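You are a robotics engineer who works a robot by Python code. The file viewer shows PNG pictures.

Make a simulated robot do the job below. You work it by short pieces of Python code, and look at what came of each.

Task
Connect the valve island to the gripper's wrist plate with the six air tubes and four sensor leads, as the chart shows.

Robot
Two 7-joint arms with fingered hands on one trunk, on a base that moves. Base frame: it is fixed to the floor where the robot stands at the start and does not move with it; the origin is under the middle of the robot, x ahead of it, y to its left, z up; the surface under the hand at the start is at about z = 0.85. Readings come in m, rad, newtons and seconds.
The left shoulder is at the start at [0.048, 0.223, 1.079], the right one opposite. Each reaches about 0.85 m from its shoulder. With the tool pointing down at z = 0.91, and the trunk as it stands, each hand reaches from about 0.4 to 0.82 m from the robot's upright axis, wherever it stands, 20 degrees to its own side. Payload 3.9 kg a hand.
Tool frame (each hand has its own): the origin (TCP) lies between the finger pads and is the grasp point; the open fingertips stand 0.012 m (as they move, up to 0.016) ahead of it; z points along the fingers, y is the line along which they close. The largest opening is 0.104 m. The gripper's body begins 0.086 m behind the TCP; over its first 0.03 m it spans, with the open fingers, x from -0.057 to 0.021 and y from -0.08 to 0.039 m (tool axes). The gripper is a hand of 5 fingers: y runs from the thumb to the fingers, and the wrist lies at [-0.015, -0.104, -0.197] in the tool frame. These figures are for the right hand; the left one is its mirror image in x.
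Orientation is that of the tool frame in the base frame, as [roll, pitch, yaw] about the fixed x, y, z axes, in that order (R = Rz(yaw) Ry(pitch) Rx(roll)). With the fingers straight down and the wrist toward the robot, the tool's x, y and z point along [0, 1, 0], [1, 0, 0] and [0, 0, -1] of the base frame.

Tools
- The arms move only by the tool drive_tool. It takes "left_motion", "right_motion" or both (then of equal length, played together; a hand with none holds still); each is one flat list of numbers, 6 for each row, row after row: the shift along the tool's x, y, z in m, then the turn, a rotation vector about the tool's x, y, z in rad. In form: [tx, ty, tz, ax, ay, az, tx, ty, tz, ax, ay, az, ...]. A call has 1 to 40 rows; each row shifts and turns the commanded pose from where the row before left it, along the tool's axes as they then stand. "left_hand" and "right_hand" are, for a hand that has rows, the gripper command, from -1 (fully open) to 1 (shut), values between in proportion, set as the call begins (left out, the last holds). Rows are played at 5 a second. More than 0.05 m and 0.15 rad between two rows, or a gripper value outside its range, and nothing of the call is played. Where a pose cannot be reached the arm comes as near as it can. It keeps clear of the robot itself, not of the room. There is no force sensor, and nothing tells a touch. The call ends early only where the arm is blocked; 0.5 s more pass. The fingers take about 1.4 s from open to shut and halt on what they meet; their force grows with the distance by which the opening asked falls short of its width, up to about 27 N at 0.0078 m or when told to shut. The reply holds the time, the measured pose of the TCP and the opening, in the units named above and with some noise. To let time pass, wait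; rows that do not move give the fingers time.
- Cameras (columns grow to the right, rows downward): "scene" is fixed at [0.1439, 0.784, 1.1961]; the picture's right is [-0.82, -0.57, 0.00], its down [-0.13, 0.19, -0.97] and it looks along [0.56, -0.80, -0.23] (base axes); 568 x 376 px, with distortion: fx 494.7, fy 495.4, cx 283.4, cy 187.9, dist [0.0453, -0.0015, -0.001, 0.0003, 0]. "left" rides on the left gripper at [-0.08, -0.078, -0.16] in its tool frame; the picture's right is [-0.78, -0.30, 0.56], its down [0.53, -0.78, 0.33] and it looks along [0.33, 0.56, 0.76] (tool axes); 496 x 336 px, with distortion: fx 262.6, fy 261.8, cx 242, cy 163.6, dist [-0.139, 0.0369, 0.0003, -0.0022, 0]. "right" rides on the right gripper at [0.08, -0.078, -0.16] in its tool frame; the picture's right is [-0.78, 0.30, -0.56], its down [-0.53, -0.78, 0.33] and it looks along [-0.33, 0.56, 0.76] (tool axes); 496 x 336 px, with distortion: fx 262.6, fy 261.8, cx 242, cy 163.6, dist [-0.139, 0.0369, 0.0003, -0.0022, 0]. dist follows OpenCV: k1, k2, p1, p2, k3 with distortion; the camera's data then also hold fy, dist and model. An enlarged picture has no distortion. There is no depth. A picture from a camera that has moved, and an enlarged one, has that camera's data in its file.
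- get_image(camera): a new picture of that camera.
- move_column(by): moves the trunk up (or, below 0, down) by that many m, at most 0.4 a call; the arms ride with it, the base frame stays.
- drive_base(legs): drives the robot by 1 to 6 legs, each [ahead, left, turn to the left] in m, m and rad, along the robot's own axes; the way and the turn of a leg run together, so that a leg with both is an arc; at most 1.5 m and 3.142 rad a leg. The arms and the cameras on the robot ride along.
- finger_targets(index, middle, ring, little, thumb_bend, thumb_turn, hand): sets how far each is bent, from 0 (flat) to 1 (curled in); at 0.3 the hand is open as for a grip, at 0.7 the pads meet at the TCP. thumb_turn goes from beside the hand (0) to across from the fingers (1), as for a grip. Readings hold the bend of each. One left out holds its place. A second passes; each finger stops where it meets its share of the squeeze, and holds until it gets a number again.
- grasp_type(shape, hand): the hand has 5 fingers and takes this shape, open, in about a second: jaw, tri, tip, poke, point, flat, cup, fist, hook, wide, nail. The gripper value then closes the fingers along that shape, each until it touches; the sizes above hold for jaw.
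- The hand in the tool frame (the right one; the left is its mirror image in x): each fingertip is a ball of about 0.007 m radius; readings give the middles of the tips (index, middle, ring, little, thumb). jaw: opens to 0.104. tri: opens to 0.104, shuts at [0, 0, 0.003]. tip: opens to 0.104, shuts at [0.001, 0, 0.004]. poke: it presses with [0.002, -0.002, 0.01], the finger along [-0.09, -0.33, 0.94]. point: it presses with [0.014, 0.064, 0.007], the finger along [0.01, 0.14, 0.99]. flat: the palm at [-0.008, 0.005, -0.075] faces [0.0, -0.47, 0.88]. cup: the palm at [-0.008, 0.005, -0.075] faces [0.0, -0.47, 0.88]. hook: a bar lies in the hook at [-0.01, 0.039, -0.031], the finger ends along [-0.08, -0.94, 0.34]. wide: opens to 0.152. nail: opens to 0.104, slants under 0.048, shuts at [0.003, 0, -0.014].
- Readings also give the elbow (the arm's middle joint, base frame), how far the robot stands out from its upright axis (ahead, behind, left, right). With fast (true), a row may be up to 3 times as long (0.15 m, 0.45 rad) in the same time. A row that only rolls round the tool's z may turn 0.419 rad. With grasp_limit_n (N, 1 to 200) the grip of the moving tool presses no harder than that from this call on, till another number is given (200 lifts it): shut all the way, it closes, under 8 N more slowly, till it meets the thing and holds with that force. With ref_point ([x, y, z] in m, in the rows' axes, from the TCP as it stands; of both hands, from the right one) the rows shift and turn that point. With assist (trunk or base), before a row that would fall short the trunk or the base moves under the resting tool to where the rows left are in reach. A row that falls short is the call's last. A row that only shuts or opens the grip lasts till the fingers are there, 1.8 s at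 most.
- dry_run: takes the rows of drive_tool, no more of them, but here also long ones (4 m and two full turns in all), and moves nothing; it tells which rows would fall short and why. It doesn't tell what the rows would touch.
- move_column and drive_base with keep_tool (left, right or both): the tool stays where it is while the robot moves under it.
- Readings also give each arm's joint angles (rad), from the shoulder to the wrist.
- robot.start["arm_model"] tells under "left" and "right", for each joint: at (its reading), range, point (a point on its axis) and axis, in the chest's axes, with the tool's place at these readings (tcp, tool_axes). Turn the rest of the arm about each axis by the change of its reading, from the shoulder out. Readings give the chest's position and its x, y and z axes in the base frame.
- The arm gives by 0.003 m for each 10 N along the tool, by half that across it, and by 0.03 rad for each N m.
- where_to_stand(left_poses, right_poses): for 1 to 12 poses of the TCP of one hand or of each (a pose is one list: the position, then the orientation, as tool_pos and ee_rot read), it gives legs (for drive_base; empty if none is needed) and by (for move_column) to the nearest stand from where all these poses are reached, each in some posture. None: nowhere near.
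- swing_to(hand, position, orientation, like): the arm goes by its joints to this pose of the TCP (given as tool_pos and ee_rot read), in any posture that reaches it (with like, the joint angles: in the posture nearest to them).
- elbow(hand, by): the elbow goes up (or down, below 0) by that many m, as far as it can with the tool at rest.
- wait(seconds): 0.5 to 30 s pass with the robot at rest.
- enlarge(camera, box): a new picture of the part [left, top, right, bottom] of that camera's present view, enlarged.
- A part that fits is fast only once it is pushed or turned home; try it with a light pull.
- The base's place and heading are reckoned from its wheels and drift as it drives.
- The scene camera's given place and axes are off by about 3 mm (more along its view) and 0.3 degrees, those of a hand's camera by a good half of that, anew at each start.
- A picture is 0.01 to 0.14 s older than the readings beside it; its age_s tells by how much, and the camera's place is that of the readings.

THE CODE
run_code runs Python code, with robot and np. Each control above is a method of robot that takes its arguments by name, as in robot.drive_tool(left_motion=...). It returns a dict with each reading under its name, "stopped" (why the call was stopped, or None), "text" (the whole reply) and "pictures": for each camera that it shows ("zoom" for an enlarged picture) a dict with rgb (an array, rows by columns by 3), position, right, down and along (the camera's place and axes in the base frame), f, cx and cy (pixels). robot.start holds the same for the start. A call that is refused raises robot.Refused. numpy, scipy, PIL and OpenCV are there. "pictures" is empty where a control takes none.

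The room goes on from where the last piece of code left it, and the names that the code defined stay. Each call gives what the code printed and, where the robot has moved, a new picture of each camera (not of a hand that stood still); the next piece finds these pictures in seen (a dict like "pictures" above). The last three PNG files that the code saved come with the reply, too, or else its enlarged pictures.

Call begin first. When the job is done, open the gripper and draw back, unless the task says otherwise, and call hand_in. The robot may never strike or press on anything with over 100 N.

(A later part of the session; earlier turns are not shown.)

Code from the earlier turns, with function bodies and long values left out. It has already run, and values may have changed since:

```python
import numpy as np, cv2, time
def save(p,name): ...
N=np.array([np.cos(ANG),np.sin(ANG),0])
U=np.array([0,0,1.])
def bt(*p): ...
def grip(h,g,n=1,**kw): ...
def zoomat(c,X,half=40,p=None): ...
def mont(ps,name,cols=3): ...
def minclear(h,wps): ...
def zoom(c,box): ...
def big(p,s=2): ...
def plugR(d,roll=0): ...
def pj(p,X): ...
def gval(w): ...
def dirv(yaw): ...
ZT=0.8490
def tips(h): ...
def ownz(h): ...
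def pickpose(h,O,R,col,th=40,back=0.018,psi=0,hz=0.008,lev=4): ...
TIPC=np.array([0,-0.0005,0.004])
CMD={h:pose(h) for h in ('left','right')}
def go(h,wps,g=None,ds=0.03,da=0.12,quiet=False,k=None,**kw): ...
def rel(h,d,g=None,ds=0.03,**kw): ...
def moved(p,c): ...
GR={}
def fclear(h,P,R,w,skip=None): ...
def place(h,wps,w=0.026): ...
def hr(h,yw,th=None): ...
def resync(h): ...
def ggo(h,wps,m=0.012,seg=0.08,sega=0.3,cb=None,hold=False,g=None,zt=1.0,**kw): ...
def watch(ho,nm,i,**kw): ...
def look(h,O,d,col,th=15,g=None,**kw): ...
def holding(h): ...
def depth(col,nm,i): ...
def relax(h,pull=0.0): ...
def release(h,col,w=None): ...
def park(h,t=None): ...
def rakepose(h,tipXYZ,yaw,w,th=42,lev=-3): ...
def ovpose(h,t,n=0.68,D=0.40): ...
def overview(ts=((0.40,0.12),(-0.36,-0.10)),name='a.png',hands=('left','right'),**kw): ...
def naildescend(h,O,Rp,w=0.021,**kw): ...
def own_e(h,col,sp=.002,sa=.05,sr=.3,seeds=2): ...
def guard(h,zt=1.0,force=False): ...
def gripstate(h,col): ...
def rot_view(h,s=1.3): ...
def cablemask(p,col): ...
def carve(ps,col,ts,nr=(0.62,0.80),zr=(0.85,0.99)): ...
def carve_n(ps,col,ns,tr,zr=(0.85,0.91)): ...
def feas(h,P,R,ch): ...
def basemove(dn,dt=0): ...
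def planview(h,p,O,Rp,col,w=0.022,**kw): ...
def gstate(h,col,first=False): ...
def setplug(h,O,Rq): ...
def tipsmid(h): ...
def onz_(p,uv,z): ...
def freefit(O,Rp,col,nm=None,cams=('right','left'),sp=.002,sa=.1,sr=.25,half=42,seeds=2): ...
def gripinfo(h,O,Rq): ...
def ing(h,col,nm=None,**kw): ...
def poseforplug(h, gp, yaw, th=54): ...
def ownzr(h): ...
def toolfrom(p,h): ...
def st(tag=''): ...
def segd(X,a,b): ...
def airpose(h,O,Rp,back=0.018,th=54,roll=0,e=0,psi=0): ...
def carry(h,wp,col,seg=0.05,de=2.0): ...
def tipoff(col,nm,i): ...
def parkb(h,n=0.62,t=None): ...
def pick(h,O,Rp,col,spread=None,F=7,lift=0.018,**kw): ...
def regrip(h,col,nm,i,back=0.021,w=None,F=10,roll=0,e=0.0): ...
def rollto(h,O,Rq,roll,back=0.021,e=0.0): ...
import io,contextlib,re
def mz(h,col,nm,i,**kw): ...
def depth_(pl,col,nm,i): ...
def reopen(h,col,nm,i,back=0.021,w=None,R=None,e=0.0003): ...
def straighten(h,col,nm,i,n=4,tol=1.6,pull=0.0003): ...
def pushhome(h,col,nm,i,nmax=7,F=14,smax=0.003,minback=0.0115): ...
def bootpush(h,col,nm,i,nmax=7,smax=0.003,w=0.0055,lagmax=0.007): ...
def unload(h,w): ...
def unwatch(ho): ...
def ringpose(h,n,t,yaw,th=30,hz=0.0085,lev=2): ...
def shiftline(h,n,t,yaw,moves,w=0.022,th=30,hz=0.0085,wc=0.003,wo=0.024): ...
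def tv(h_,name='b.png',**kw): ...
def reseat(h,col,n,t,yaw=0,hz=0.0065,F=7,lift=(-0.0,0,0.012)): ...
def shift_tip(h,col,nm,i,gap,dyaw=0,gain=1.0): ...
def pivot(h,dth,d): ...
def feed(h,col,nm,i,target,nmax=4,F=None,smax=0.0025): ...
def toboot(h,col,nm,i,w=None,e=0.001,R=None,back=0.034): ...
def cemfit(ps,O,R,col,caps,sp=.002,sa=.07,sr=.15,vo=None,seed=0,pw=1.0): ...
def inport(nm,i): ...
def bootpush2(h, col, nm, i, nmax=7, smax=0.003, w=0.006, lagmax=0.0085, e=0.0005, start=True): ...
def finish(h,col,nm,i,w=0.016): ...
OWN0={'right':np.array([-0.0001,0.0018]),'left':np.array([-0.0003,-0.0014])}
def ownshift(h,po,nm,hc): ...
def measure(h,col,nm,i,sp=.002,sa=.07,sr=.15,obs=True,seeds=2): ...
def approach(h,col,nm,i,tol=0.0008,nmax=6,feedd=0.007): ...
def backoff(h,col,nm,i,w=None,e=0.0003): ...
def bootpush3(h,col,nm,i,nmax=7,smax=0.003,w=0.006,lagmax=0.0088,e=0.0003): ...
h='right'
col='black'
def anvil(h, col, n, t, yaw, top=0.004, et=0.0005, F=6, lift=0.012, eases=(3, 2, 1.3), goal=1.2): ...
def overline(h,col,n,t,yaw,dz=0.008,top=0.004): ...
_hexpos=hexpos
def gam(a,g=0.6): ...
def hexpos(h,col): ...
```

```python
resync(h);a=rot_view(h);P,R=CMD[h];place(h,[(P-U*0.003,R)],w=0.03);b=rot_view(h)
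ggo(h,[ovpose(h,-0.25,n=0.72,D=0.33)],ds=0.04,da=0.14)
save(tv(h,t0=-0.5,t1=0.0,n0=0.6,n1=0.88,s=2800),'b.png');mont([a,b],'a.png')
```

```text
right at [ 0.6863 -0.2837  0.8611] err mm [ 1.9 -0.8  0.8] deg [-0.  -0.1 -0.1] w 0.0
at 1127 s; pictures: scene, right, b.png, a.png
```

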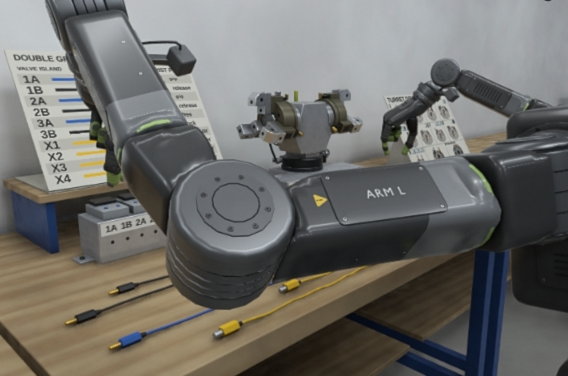

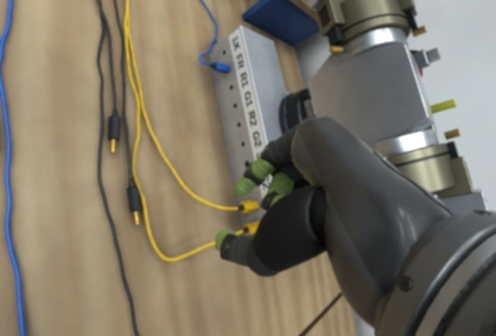

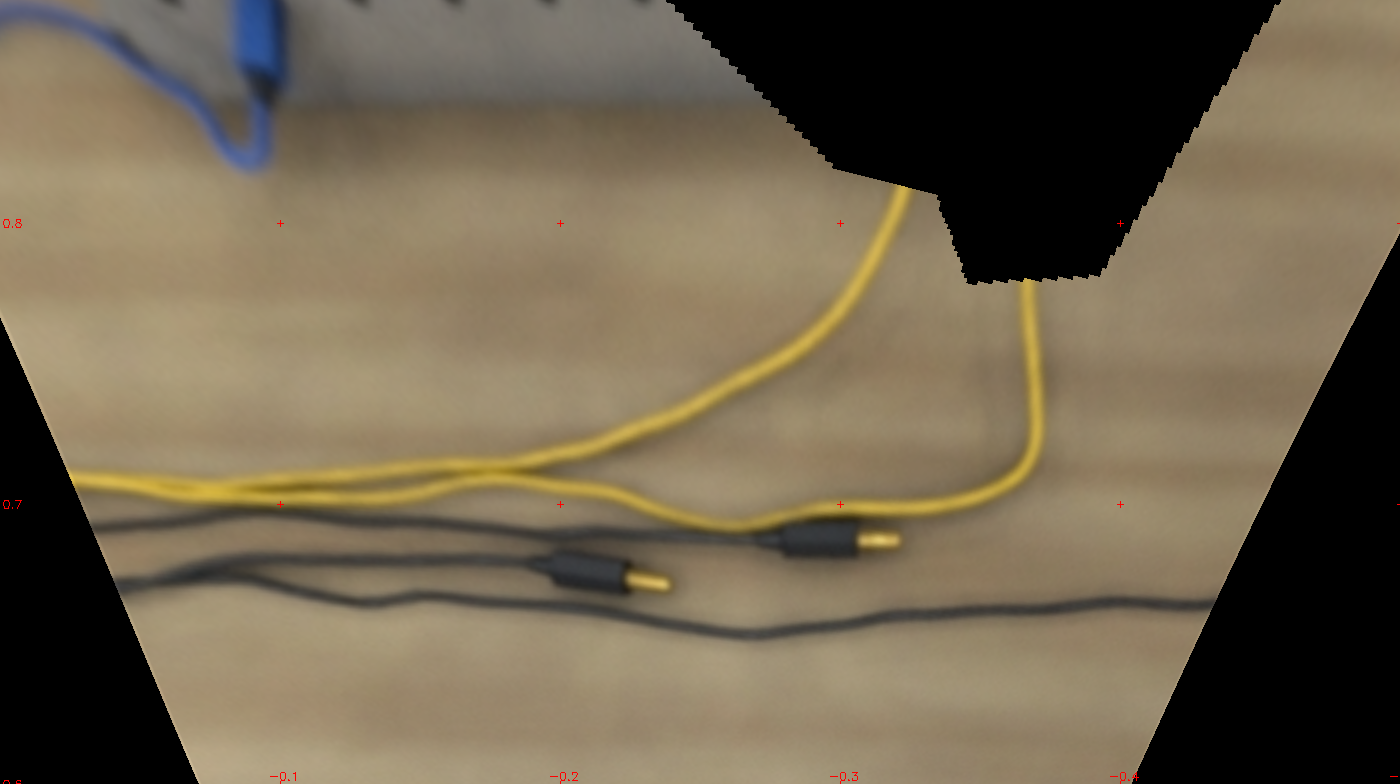

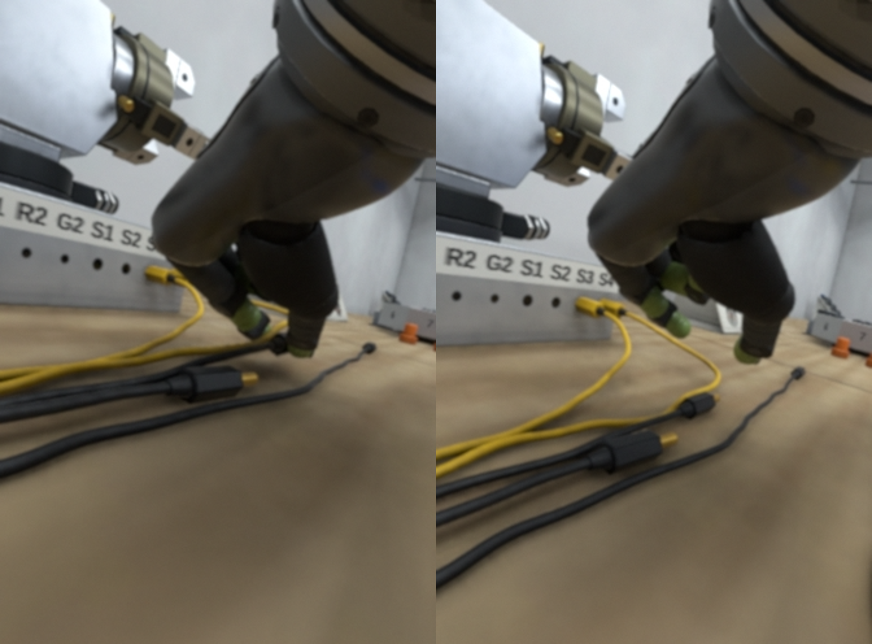

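```python
O,Rp,im,p=look(h,bt(0.688,-0.306,0.855),dirv(-90),col,g=gval(0.022),ya=12)
p2=zoomat(h,O-0.013*Rp[:,0],80)
mont([im,planview(h,p2,O,Rp,col,w=0.02)],'a.png')
```

```text
O [ 0.6899 -0.3065  0.855 ] yaw -90.7 pitch 0.0 roll 0 [101] 97 0.02 moved 0.2
at 1130 s; pictures: scene, right, a.png
```

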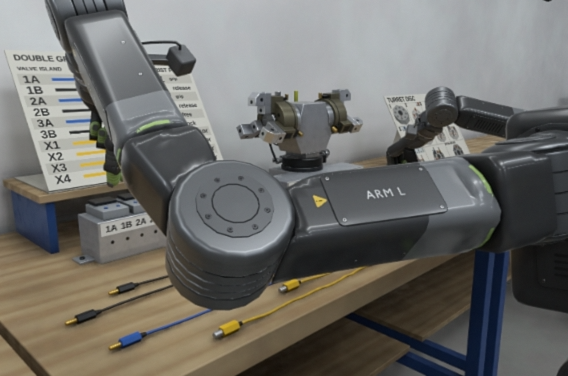

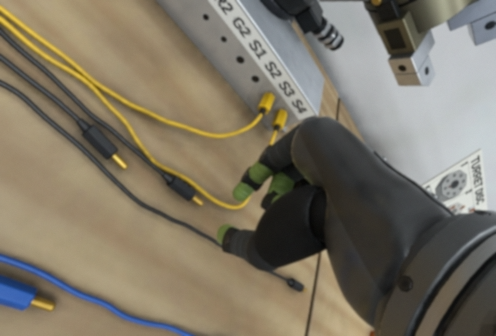

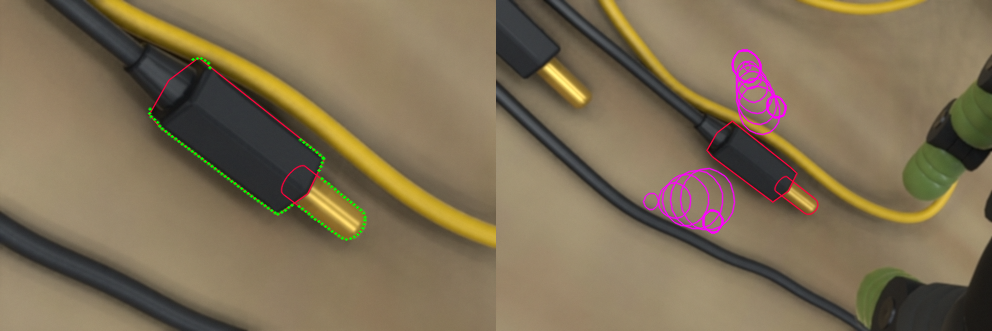

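```python
P,R=ringpose(h,0.702,-0.345,-68,th=30,hz=0.0095)
ggo(h,[(P+U*0.06,R),(P+U*0.03,R)],g=gval(0.024),m=0.004);go(h,[(P+U*0.006,R,0.01),(P,R,0.004)],k=0);a=ownz(h)
grip(h,gval(0.005),5,grasp_limit_n=2);b=ownz(h)
P2,R2=ringpose(h,0.738,-0.382,-55,th=30,hz=0.012);print(fclear(h,P2,R2,0.03))
go(h,[(P2,R2)],ds=0.006,k=0);c=ownz(h);mont([a,b,c],'a.png')
```

```text
right at [ 0.7012 -0.3435  0.8628] err mm [ 0.4  0.5 -0.8] deg [ 0.1  0.  -0. ] w 0.0205
[('W9b', (35.4, 1)), ('W8b', (39.7, 3))]
right at [ 0.7376 -0.3801  0.8636] err mm [-0.4 -0.   0.9] deg [ 0.2 -0.1  0.2] w 0.0068
at 1139 s; pictures: scene, right, a.png
```

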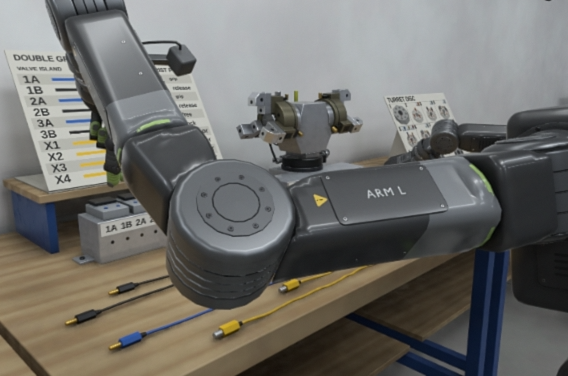

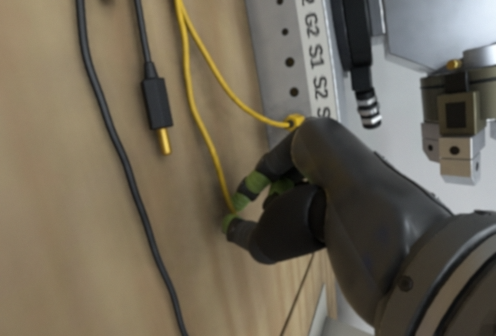

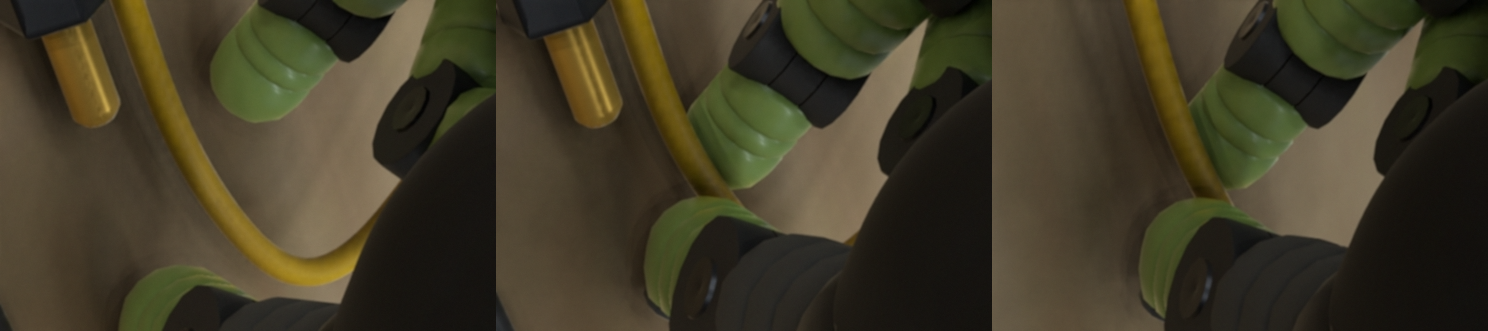

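```python
rel(h,(0,0,-0.003),ds=0.003,k=0,quiet=True);grip(h,gval(0.036),5,grasp_limit_n=7);rel(h,(0.004,0,0.05),ds=0.01,quiet=True)
O,Rp,im,p=look(h,O,Rp[:,0],col,g=gval(0.022),ya=12)
p2=zoomat(h,O-0.013*Rp[:,0],80)
mont([im,planview(h,p2,O,Rp,col,w=0.02)],'a.png')
```

```text
O [ 0.6894 -0.308   0.855 ] yaw -91.4 pitch 0.0 roll 0 [118] 115 0.02 moved 0.7
at 1146 s; pictures: scene, right, a.png
```

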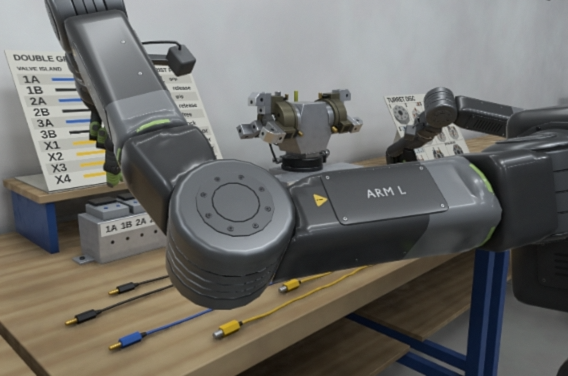

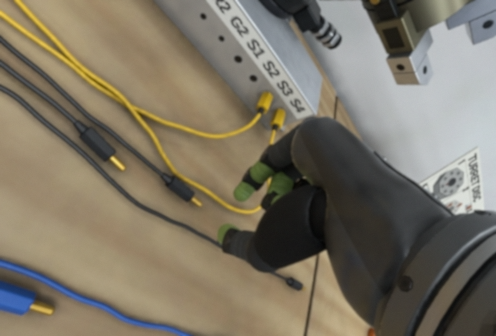

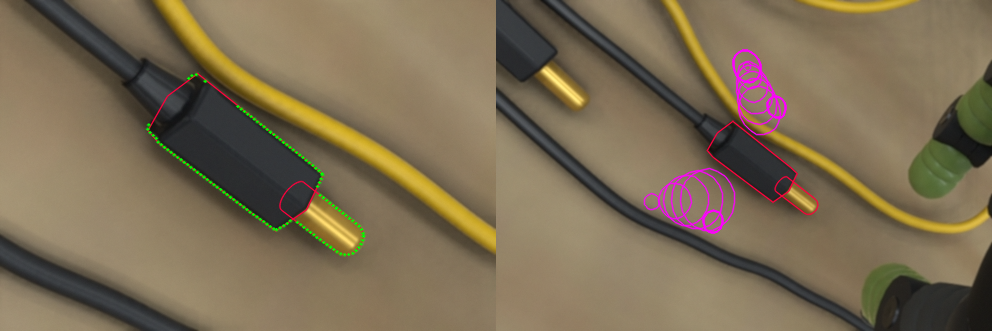

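```python
pick(h,O,Rp,col,w=0.024,back=0.017,hz=0.0045,psi=0,lift=0.008,F=6,lev=2)
save(gam(rot_view(h),0.8),'b.png')
```

```text
clear [('W8b', (87.9, 1)), ('W8', (102.3, 1))] cam [ 0.6155 -0.1082  0.8835]
right at [ 0.6904 -0.285   0.8586] err mm [-0.1 -2.7 -2.7] deg [ 0.3  0.1 -0.2] w 0.0238
[ 0.7079 -0.2886  0.8562] [ 0.6724 -0.2881  0.8578] [1.506, 0.716, -1.613, 1.806, 0.337, -1.831, 0.728]
open: e 1.5 flat -25 pitch -0 yaw -2
closed: e 1.7 flat -16 pitch 2 yaw -5
hold 0.0228
lifted: e 3.2 flat -22 pitch 2 yaw -6
at 1153 s; pictures: scene, right, a.png, b.png
```

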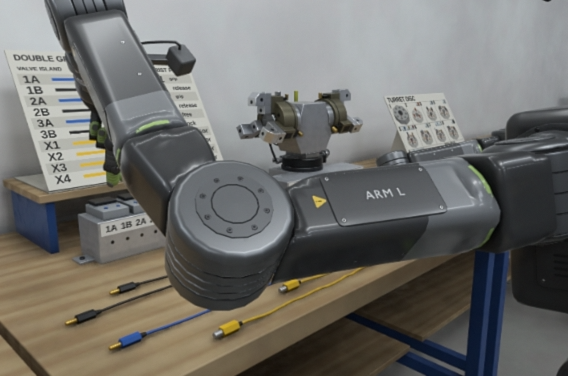

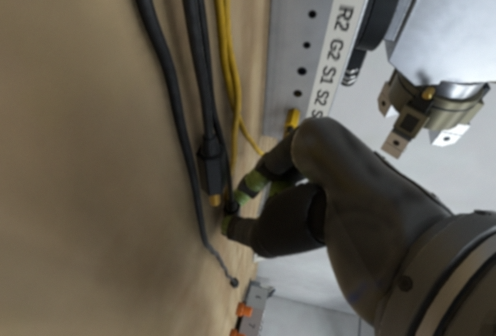

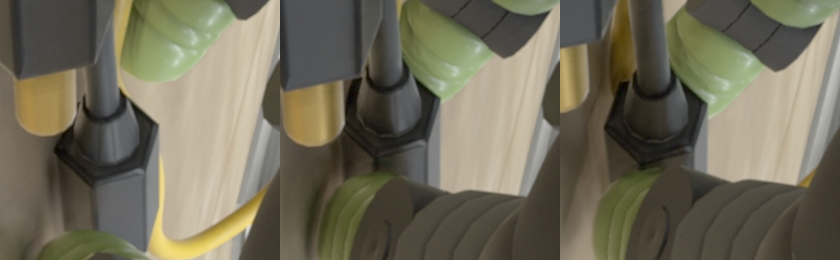

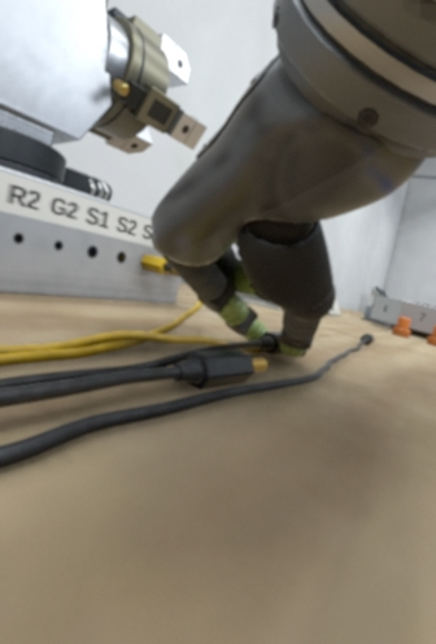

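```python
nm='W';i=4
carry(h,[(bt(0.692,-0.283,0.895),hr(h,-86)),(bt(0.745,-0.255,0.897),hr(h,-55)),(bt(0.79,-0.215,0.89),hr(h,-15))],col,seg=0.04,de=2.5)
save(gam(rot_view(h),0.8),'b.png')
```

```text
[ 0.692 -0.283  0.895] e 3.2 flat -27 pitch 1 yaw -3 q6 -1.801
[ 0.71  -0.274  0.896] e 3.3 flat -29 pitch 1 yaw -3 q6 -1.621
[ 0.727 -0.264  0.896] e 3.4 flat -30 pitch 0 yaw -1 q6 -1.433
[ 0.745 -0.255  0.897] e 3.5 flat 30 pitch 0 yaw -1 q6 -1.211
[ 0.76  -0.242  0.895] e 4.3 flat -22 pitch -5 yaw -2 q6 -0.923
[ 0.775 -0.228  0.892] e 4.5 flat -25 pitch -6 yaw -1 q6 -0.723
[ 0.79  -0.215  0.89 ] e 4.6 flat -24 pitch -6 yaw 0 q6 -0.48
at 1163 s; pictures: scene, right, c.png, b.png
```

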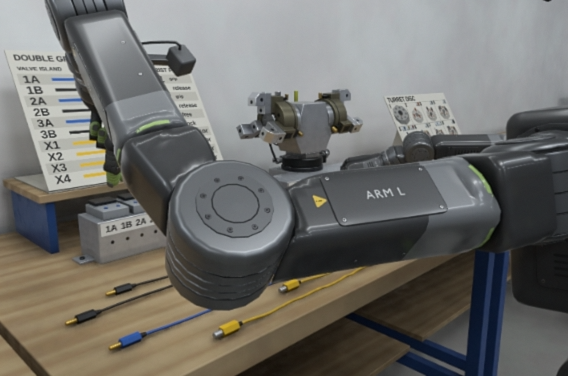

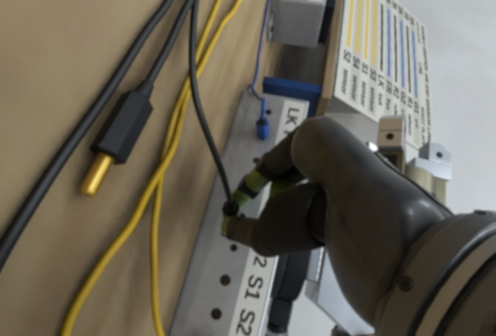

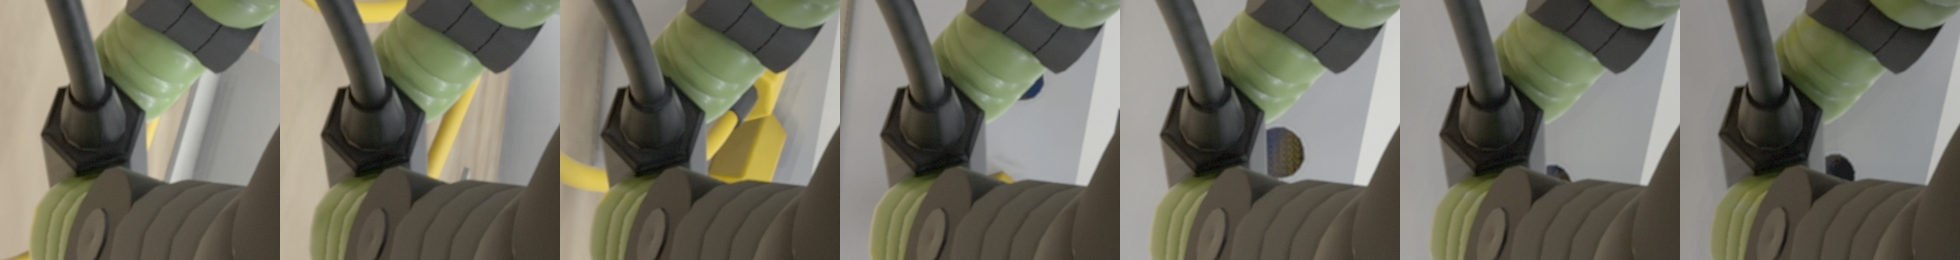

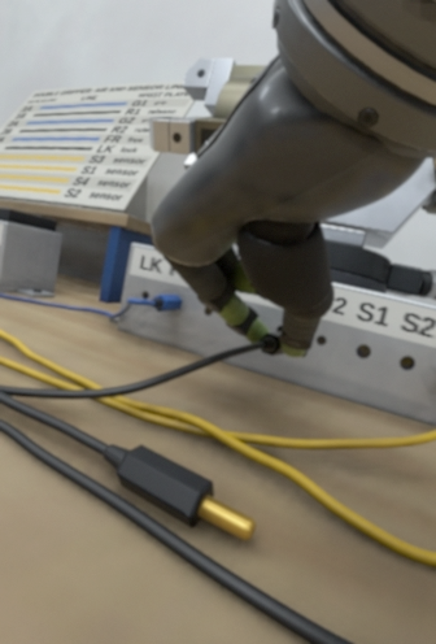

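```python
R=hr(h,-8);P=bt(0.803,-0.21,ZT+0.0075)-R@TIPC
go(h,[(P+U*0.01,R)],ds=0.008,da=0.05,k=0,quiet=True);go(h,[(P,R)],ds=0.003,k=0)
watch('left',nm,i)
O,Rq,ims=ing(h,col,'W',sp=.002,sa=.08,sr=.25,seeds=2);mont([gam(a) for a in ims],'a.png')
```

```text
right at [ 0.8006 -0.2094  0.8619] err mm [-0.8  0.3 -3. ] deg [-0.1  0.   0. ] w 0.0002
left [-2.1  1.3] [5, 6]
O [ 0.823  -0.2104  0.8539] yaw -7.4 pitch -0.4 roll 2 [103, 130] [109, 137] [ 2.   0.9  0.1 -0. ] [100, 100]
grip: e 4.8 mm, off-flats 26 deg, back 18.5/19.5, sep 18.8
at 1175 s; pictures: scene, right, left, a.png
```

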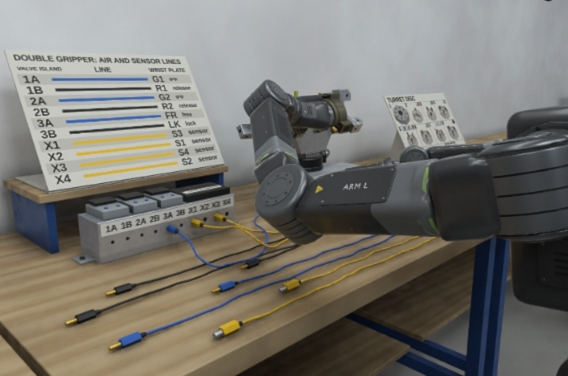

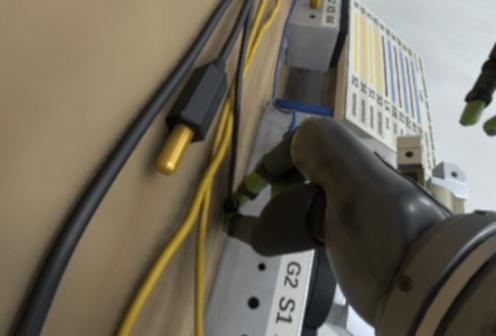

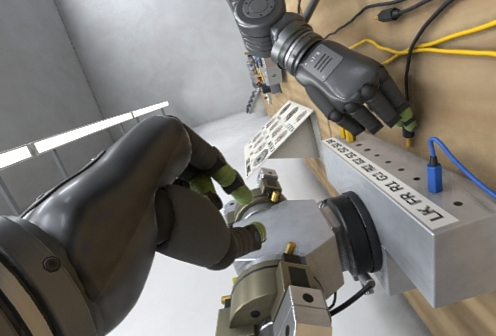

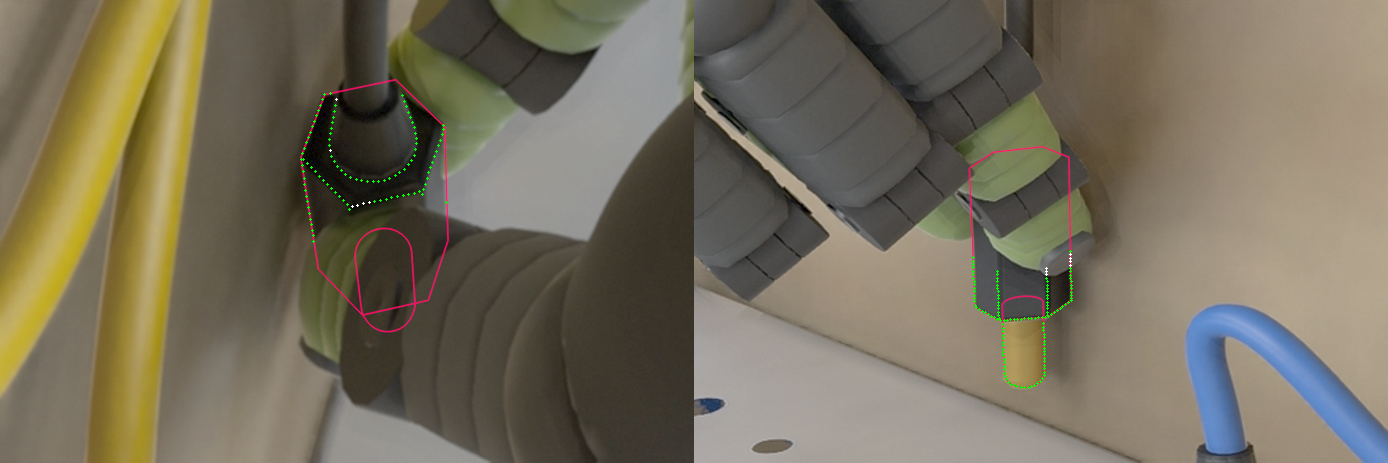

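```python
def trial(h,col,hz,lev,th=54,F=6,back=0.017,w=0.02,lift=0.008):
    grip(h,gval(w),3);P,R=toolfrom(ownz(h),h);o,r=GR[h];O=P+R@o;Rp=R@r
    rel(h,(0,0,max(0.0,0.8605-CMD[h][0][2])),ds=0.004,k=0,quiet=True)
    O[2]=0.8545;Rp=plugR(Rp[:,0]*[1,1,0]);setplug(h,O,Rp)
    with contextlib.redirect_stdout(io.StringIO()): O,Rp,_=ing(h,col,'W',sp=.002,sa=.08,sr=.05)
    Rp=plugR(Rp[:,0]*[1,1,0]);P,R=pickpose(h,O,Rp,col,th=th,hz=hz,lev=lev,back=back)
    go(h,[(P+U*0.004,R),(P,R)],ds=0.003,da=0.04,k=0,quiet=True);setplug(h,O,Rp);z0=toolfrom(ownz(h),h)[0][2]
    grip(h,1,grasp_limit_n=F);grip(h,1,2)
    rel(h,(0,0,lift+0.008-hz),ds=0.004,k=0,quiet=True);s=hexpos(h,col)
    b=io.StringIO()
    with contextlib.redirect_stdout(b): O,Rq,_=ing(h,col,'W',sp=.0015,sa=.05,sr=.2)
    print('hz',hz,'lev',lev,'th',th,'F',F,'z %.4f'%z0,'| e %.1f flat %.0f pitch %.0f yaw %.0f'%s[:4],'|',b.getvalue().split('\n')[-2]);return s[4]
def down(h):
    P,R=CMD[h];c=P+R@TIPC;go(h,[(P+U*(ZT+0.0095-c[2]),R)],ds=0.004,k=0,quiet=True)
ims=[]
for hz,lev in ((0.0045,2),(0.0075,2),(0.006,-1),(0.006,5)):
    ims.append(trial(h,col,hz,lev));down(h)
mont(ims,'a.png',7)
```

```text
hz 0.0045 lev 2 th 54 F 6 z 0.8601 | e 3.4 flat 27 pitch -1 yaw 2 | grip: e 3.1 mm, off-flats 21 deg, back 16.2/16.1, sep 23.9
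hz 0.0075 lev 2 th 54 F 6 z 0.8602 | e 3.9 flat -28 pitch -1 yaw -1 | grip: e 3.3 mm, off-flats 28 deg, back 16.4/16.9, sep 25.1
hz 0.006 lev -1 th 54 F 6 z 0.8600 | e 4.2 flat 25 pitch -1 yaw -0 | grip: e 3.5 mm, off-flats 22 deg, back 17.1/19.1, sep 23.7
hz 0.006 lev 5 th 54 F 6 z 0.8592 | e 3.7 flat 28 pitch -1 yaw 1 | grip: e 4.8 mm, off-flats 19 deg, back 17.6/17.3, sep 23.7
at 1205 s; pictures: scene, right, a.png
```

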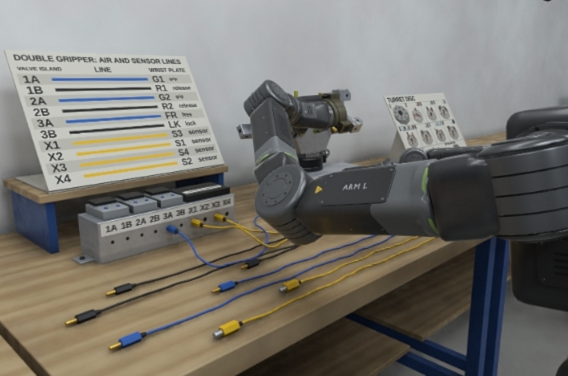

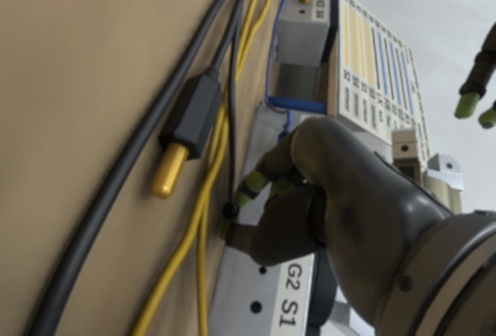

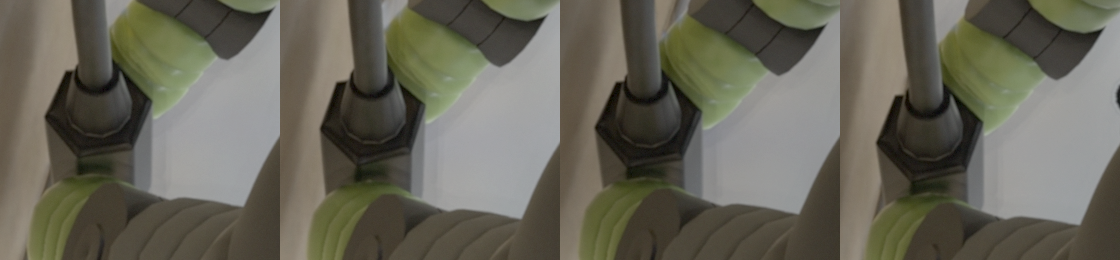

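```python
R=hr(h,-48);P=bt(0.77,-0.215,ZT+0.016)-R@TIPC
go(h,[(CMD[h][0]+U*0.007,None),(P,R)],ds=0.008,da=0.06,k=0,quiet=True);print(hexpos(h,col)[:4])
place(h,[(P,R)],w=0.024)
Pp,Rp_=toolfrom(ownz(h),h)
O,Rp,im,p=look(h,bt(0.782,-0.228,0.855),dirv(-50),col,g=gval(0.022),ya=20)
for th in (0,8,15):
    P,R=pickpose(h,O,Rp,col,th=th,hz=0.005,lev=0,back=0.017);print(th,fclear(h,P,R,0.022),minclear(h,[(P,R)]),feas(h,P,R,None))
save(im,'a.png')
```

```text
(np.float64(3.7877240981134266), np.float64(-29.109655600792582), np.float64(-0.9088114001092293), np.float64(1.0129680464097148))
right at [ 0.7685 -0.2133  0.8629] err mm [-0.4  1.  -1. ] deg [0.  0.3 0.2] w 0.0074
O [ 0.7859 -0.2253  0.855 ] yaw -23.2 pitch 0.0 roll 0 [121] 106 0.05 moved 0.5
0 [('plate', (11.3, 14)), ('fix2', (24.0, 14))] [('table', (-0.005, 0)), ('plate', (0.013, 11)), ('fix2', (0.025, 13))] (np.float64(0.76), -1.3, np.float64(-1.2))
8 [('plate', (17.9, 14)), ('fix2', (32.5, 14))] [('table', (-0.005, 0)), ('plate', (0.02, 11)), ('fix2', (0.033, 11))] (np.float64(0.89), -1.3, np.float64(-1.1))
15 [('plate', (23.7, 14)), ('fix2', (38.1, 14))] [('table', (-0.005, 0)), ('plate', (0.025, 11)), ('fix2', (0.038, 11))] (np.float64(1.0), -1.3, np.float64(-1.0))
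at 1214 s; pictures: scene, right, a.png
```

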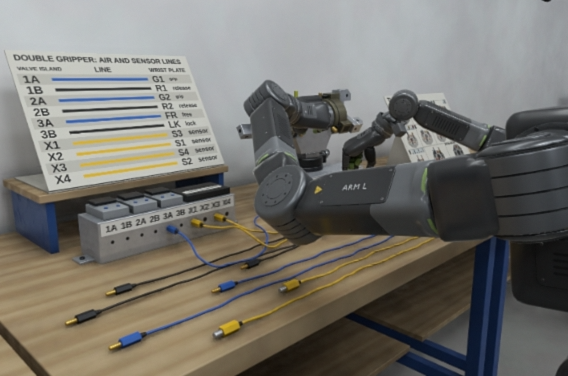

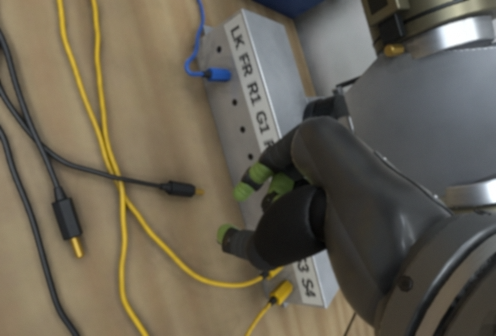

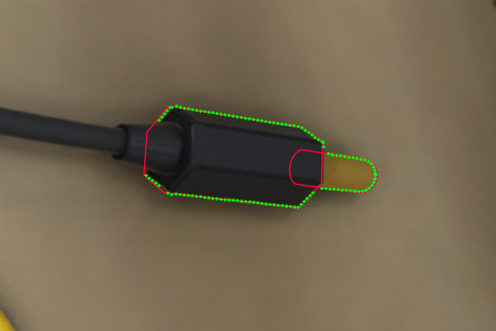

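```python
P,R=pickpose(h,O,Rp,col,th=2,hz=0.005,lev=0,back=0.017)
ggo(h,[(P+U*0.05-N*0.01,R),(P+U*0.02,R)],g=gval(0.021),m=0.004);go(h,[(P+U*0.007,R,0.01),(P,R,0.003)],k=0);print(*tips(h))
setplug(h,O,Rp);O,Rq,ims=ing(h,col,'W',sp=.0015,sa=.04,sr=.05)
grip(h,1,grasp_limit_n=6);print(*tips(h));rel(h,(0,0,0.008),ds=0.003,k=0)
O,Rq,im2=ing(h,col,'W',sp=.0015,sa=.05,sr=.2);mont([gam(a) for a in ims+im2],'a.png',2)
```

```text
right at [ 0.7705 -0.2184  0.8627] err mm [-0.1  0.3 -4.7] deg [-0.1 -0.  -0.1] w 0.0229
[ 0.7768 -0.2024  0.8602] [ 0.7627 -0.2347  0.8593]
left [-0.2 -0.9] [4, 5]
O [ 0.7866 -0.2243  0.8541] yaw -22.8 pitch -3.2 roll -1 [134, 139] [201, 164] [-2.2 -0.5 -0.   0.1] [120]
grip: e 4.7 mm, off-flats -28 deg, back 17.8/18.3, sep 35.2
[ 0.777  -0.2056  0.8594] [ 0.7677 -0.2272  0.8596]
right at [ 0.7692 -0.2186  0.8661] err mm [ 1.2  0.6 -0.1] deg [ 0.  -0.2 -0.1] w 0.0052
left [-0.3 -0.8] [4, 5]
O [ 0.7861 -0.2235  0.8558] yaw -20.6 pitch -1.8 roll -3 [94, 160] [122, 181] [-0.3 -0.6  0.   0. ] [99]
grip: e 5.7 mm, off-flats -29 deg, back 18.4/18.4, sep 22.3
at 1221 s; pictures: scene, right, a.png
```

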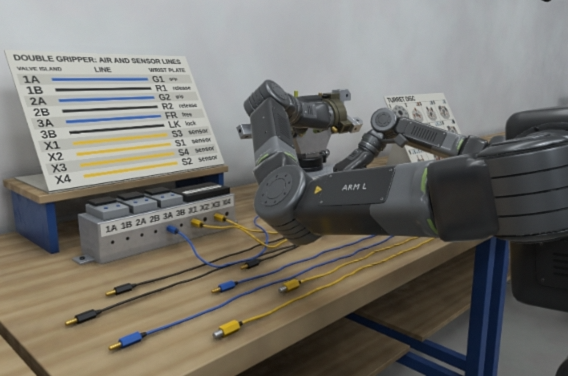

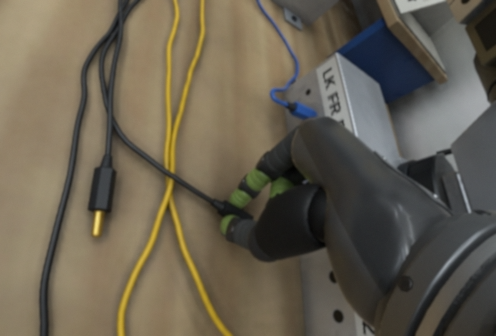

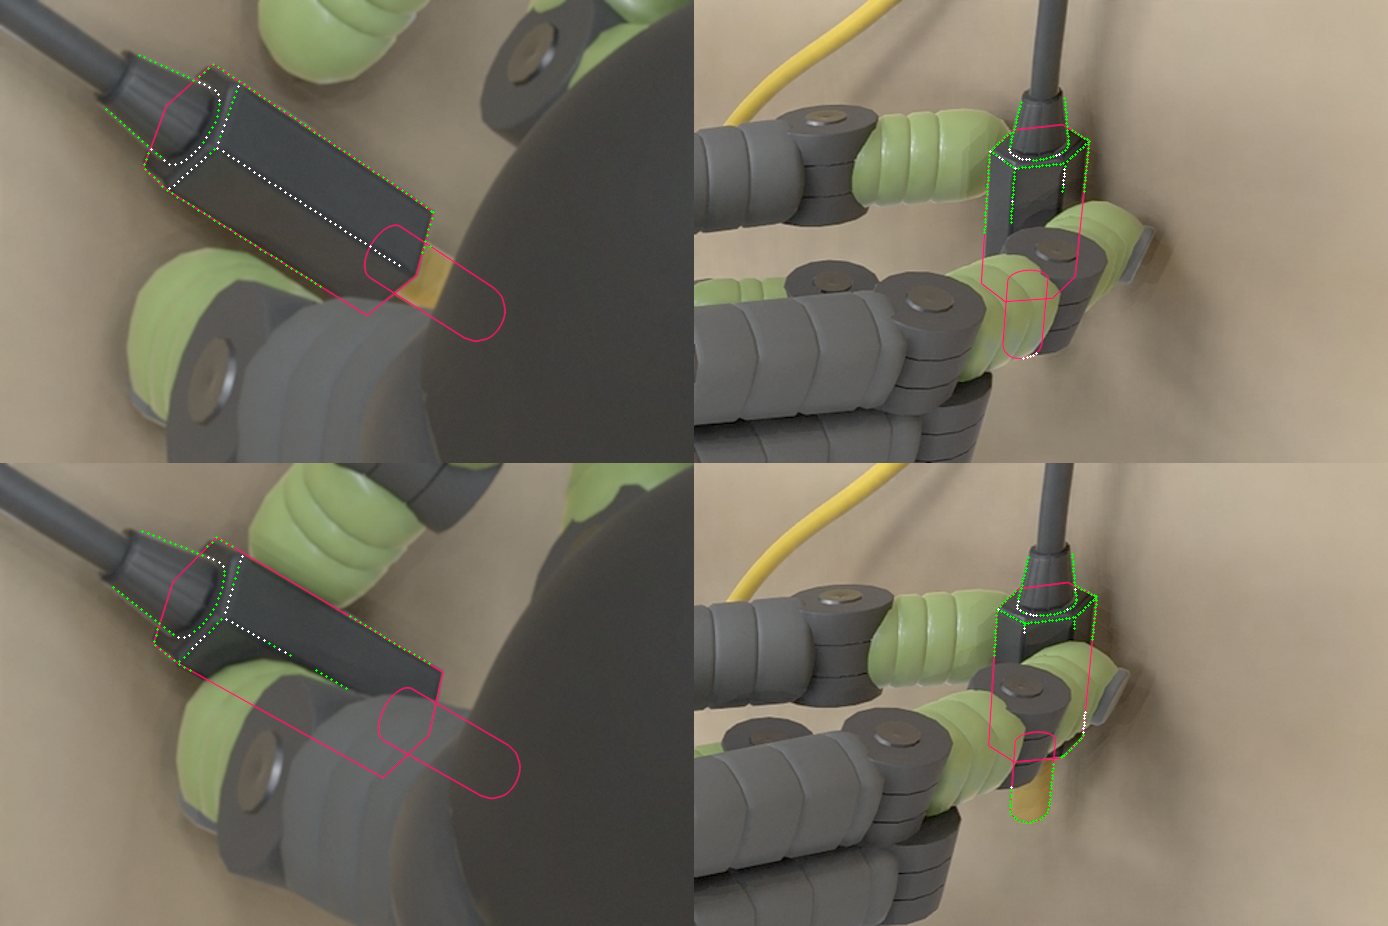

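```python
rel(h,(0,0,-0.003),ds=0.003,k=0,quiet=True);grip(h,gval(0.022),3);rel(h,(-0.005,0,0.03),quiet=True)
O,Rp,im,p=look(h,bt(0.786,-0.224,0.855),dirv(-22),col,g=gval(0.022),ya=15)
pick(h,O,Rp,col,w=0.021,back=0.018,hz=0.0045,lev=1.5,th=56,lift=0.012,F=7)
carry(h,[(bt(0.782,-0.212,0.888),hr(h,-8)),(bt(0.80,-0.2075,0.8915),hr(h,0))],col,seg=0.05)
O,Rq,ims=measure(h,col,nm,i);gripinfo(h,O,Rq);mont([gam(a) for a in ims],'b.png')
```

```text
O [ 0.7852 -0.2237  0.855 ] yaw -22.4 pitch 0.0 roll 0 [70] 66 0.03 moved 0.5
clear [('plate', (61.7, 8)), ('W1b', (64.3, 3))] cam [ 0.5705 -0.2199  0.8778]
right at [ 0.7648 -0.2148  0.8585] err mm [ 0.9 -0.4 -2.8] deg [ 0.3  0.  -0.1] w 0.0182
[ 0.7742 -0.1996  0.8568] [ 0.7603 -0.2329  0.8578] [0.96, 0.906, -0.89, 1.822, 0.621, -0.7, -0.571]
open: e 0.6 flat -26 pitch -6 yaw 1
closed: e 1.1 flat -26 pitch -6 yaw 0
hold 0.025
lifted: e 1.9 flat 24 pitch -6 yaw 1
[ 0.774 -0.214  0.878] e 2.6 flat 25 pitch -10 yaw 3 q6 -0.611
[ 0.782 -0.212  0.888] e 2.5 flat 28 pitch -9 yaw 4 q6 -0.588
[ 0.8   -0.208  0.891] e 2.5 flat 24 pitch -9 yaw 4 q6 -0.658
own holes [-0.7  3.9][5, 6] | obs holes [-0.6  0.2] [3, 4, 5, 6, 7]
O [ 0.8219 -0.2058  0.8859] yaw -0.8 pitch -3.9 roll 14 tip-hole mm [-10.    1.4  -1.9] good [131, 153] [158, 154] [ 0. -0.  0. -0.] score [124, 124] spread 0.0
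tips in plug [-16.1   8.    1.2] [-17.6 -16.9   3.2] w 0.0059
grip: e 1.2 mm, off-flats 12 deg, back 17.3/18.9, sep 25.0
at 1235 s; pictures: scene, right, a.png, c.png, b.png
```

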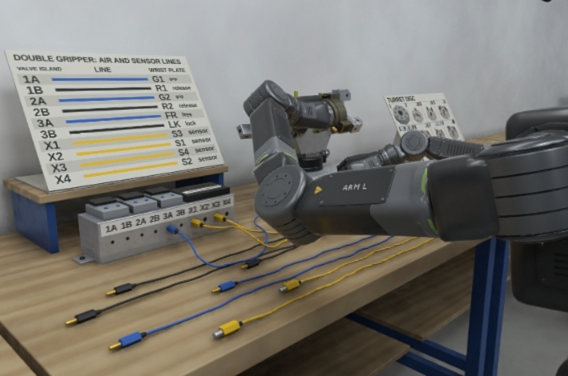

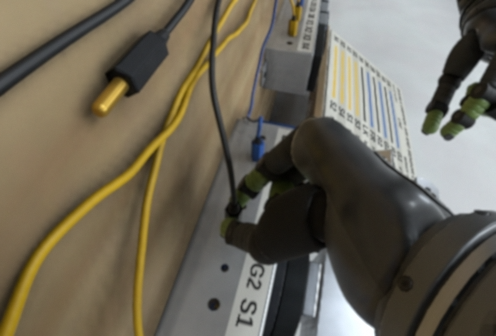

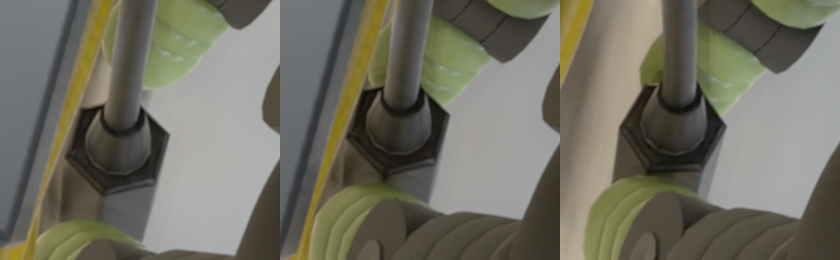

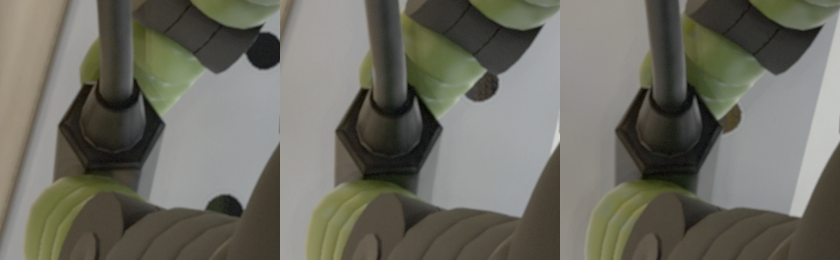

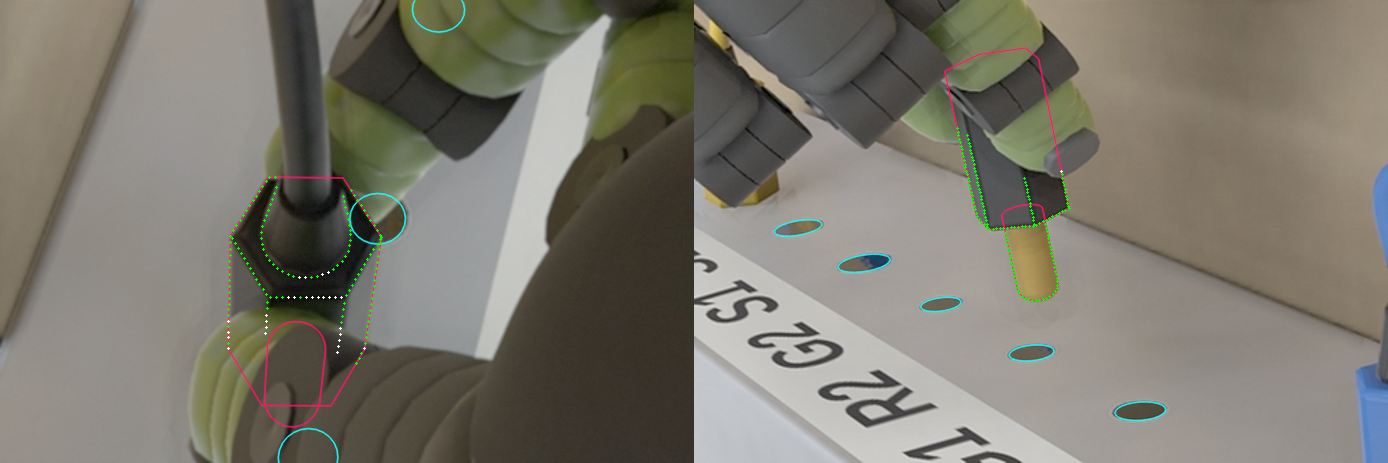

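```python
_mont=mont
def montg(ims,name,cols=2): _mont([gam(a if not isinstance(a,dict) else a['rgb'],0.65 if col=='black' else 1) for a in ims],name,cols)
ims=approach(h,col,nm,i,tol=0.0006,feedd=0.009)
if depth(col,nm,i)>0.004:
    inport(nm,i);ims=ims[2:]+feed(h,col,nm,i,0.0105,nmax=3)
montg(ims,'a.png')
```

```text
yaw -0.9 pitch -3.8 roll 14 tip-hole mm [-10.1   1.4  -1.9] good [134, 152] [157, 154] [ 0. -0. -0. -0.] score [127] | [-16.1   8.    1.2] [-17.6 -16.9   3.2] w 0.0059 
yaw -0.5 pitch -0.9 roll 14 tip-hole mm [-3.1 -1.  -0.6] good [138, 159] [151, 162] [ 0.   0.   0.  -0.1] score [129] | [-16.5  10.5   1.5] [-17.9 -14.4   3.5] w 0.0059 
yaw -0.5 pitch -0.7 roll 14 tip-hole mm [-2.6  0.4 -0.3] good [135, 153] [154, 156] [-0.  -0.1 -0.   0. ] score [125] | [-16.7   7.9   1.3] [-18.2 -17.    3.4] w 0.0059 
yaw -1.5 pitch -0.6 roll 17 tip-hole mm [ 5.4 -0.3 -0. ] good [144, 107] [162, 110] [ 0.  -0.   0.  -0.1] score [106] | [-15.2   8.2   2.6] [-15.7 -15.1   4. ] w 0.0063 
depth 5.5
yaw 0.3 pitch 0.6 roll 19 tip-hole mm [7.8 0.  0.1] good [132, 106] [146, 108] [-0.3  0.2  0.  -0.1] score [99] | [-16.7   8.9   1.6] [-15.9 -13.9   1.9] w 0.0065 
>> depth 7.8 lag 0.6 hold 22.8 e 2.0 back 16.7
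yaw 1.0 pitch -0.1 roll 20 tip-hole mm [ 9.4  0.1 -0. ] good [125, 80] [149, 84] [-0.1  0.1 -0.  -0.1] score [93] | [-16.7   9.    2. ] [-16.2 -13.8   2.2] w 0.0066 
>> depth 9.4 lag 1.7 hold 22.8 e 1.8 back 16.9
yaw 0.5 pitch -0.9 roll 22 tip-hole mm [10.4  0.1 -0.1] good [122, 66] [155, 71] [ 0.   0.1  0.  -0.2] score [86] | [-15.9   9.9   2.1] [-15.1 -13.    2.3] w 0.0067 
>> depth 10.4 lag 2.2 hold 22.8 e 2.3 back 15.9
at 1241 s; pictures: scene, right, a.png
```

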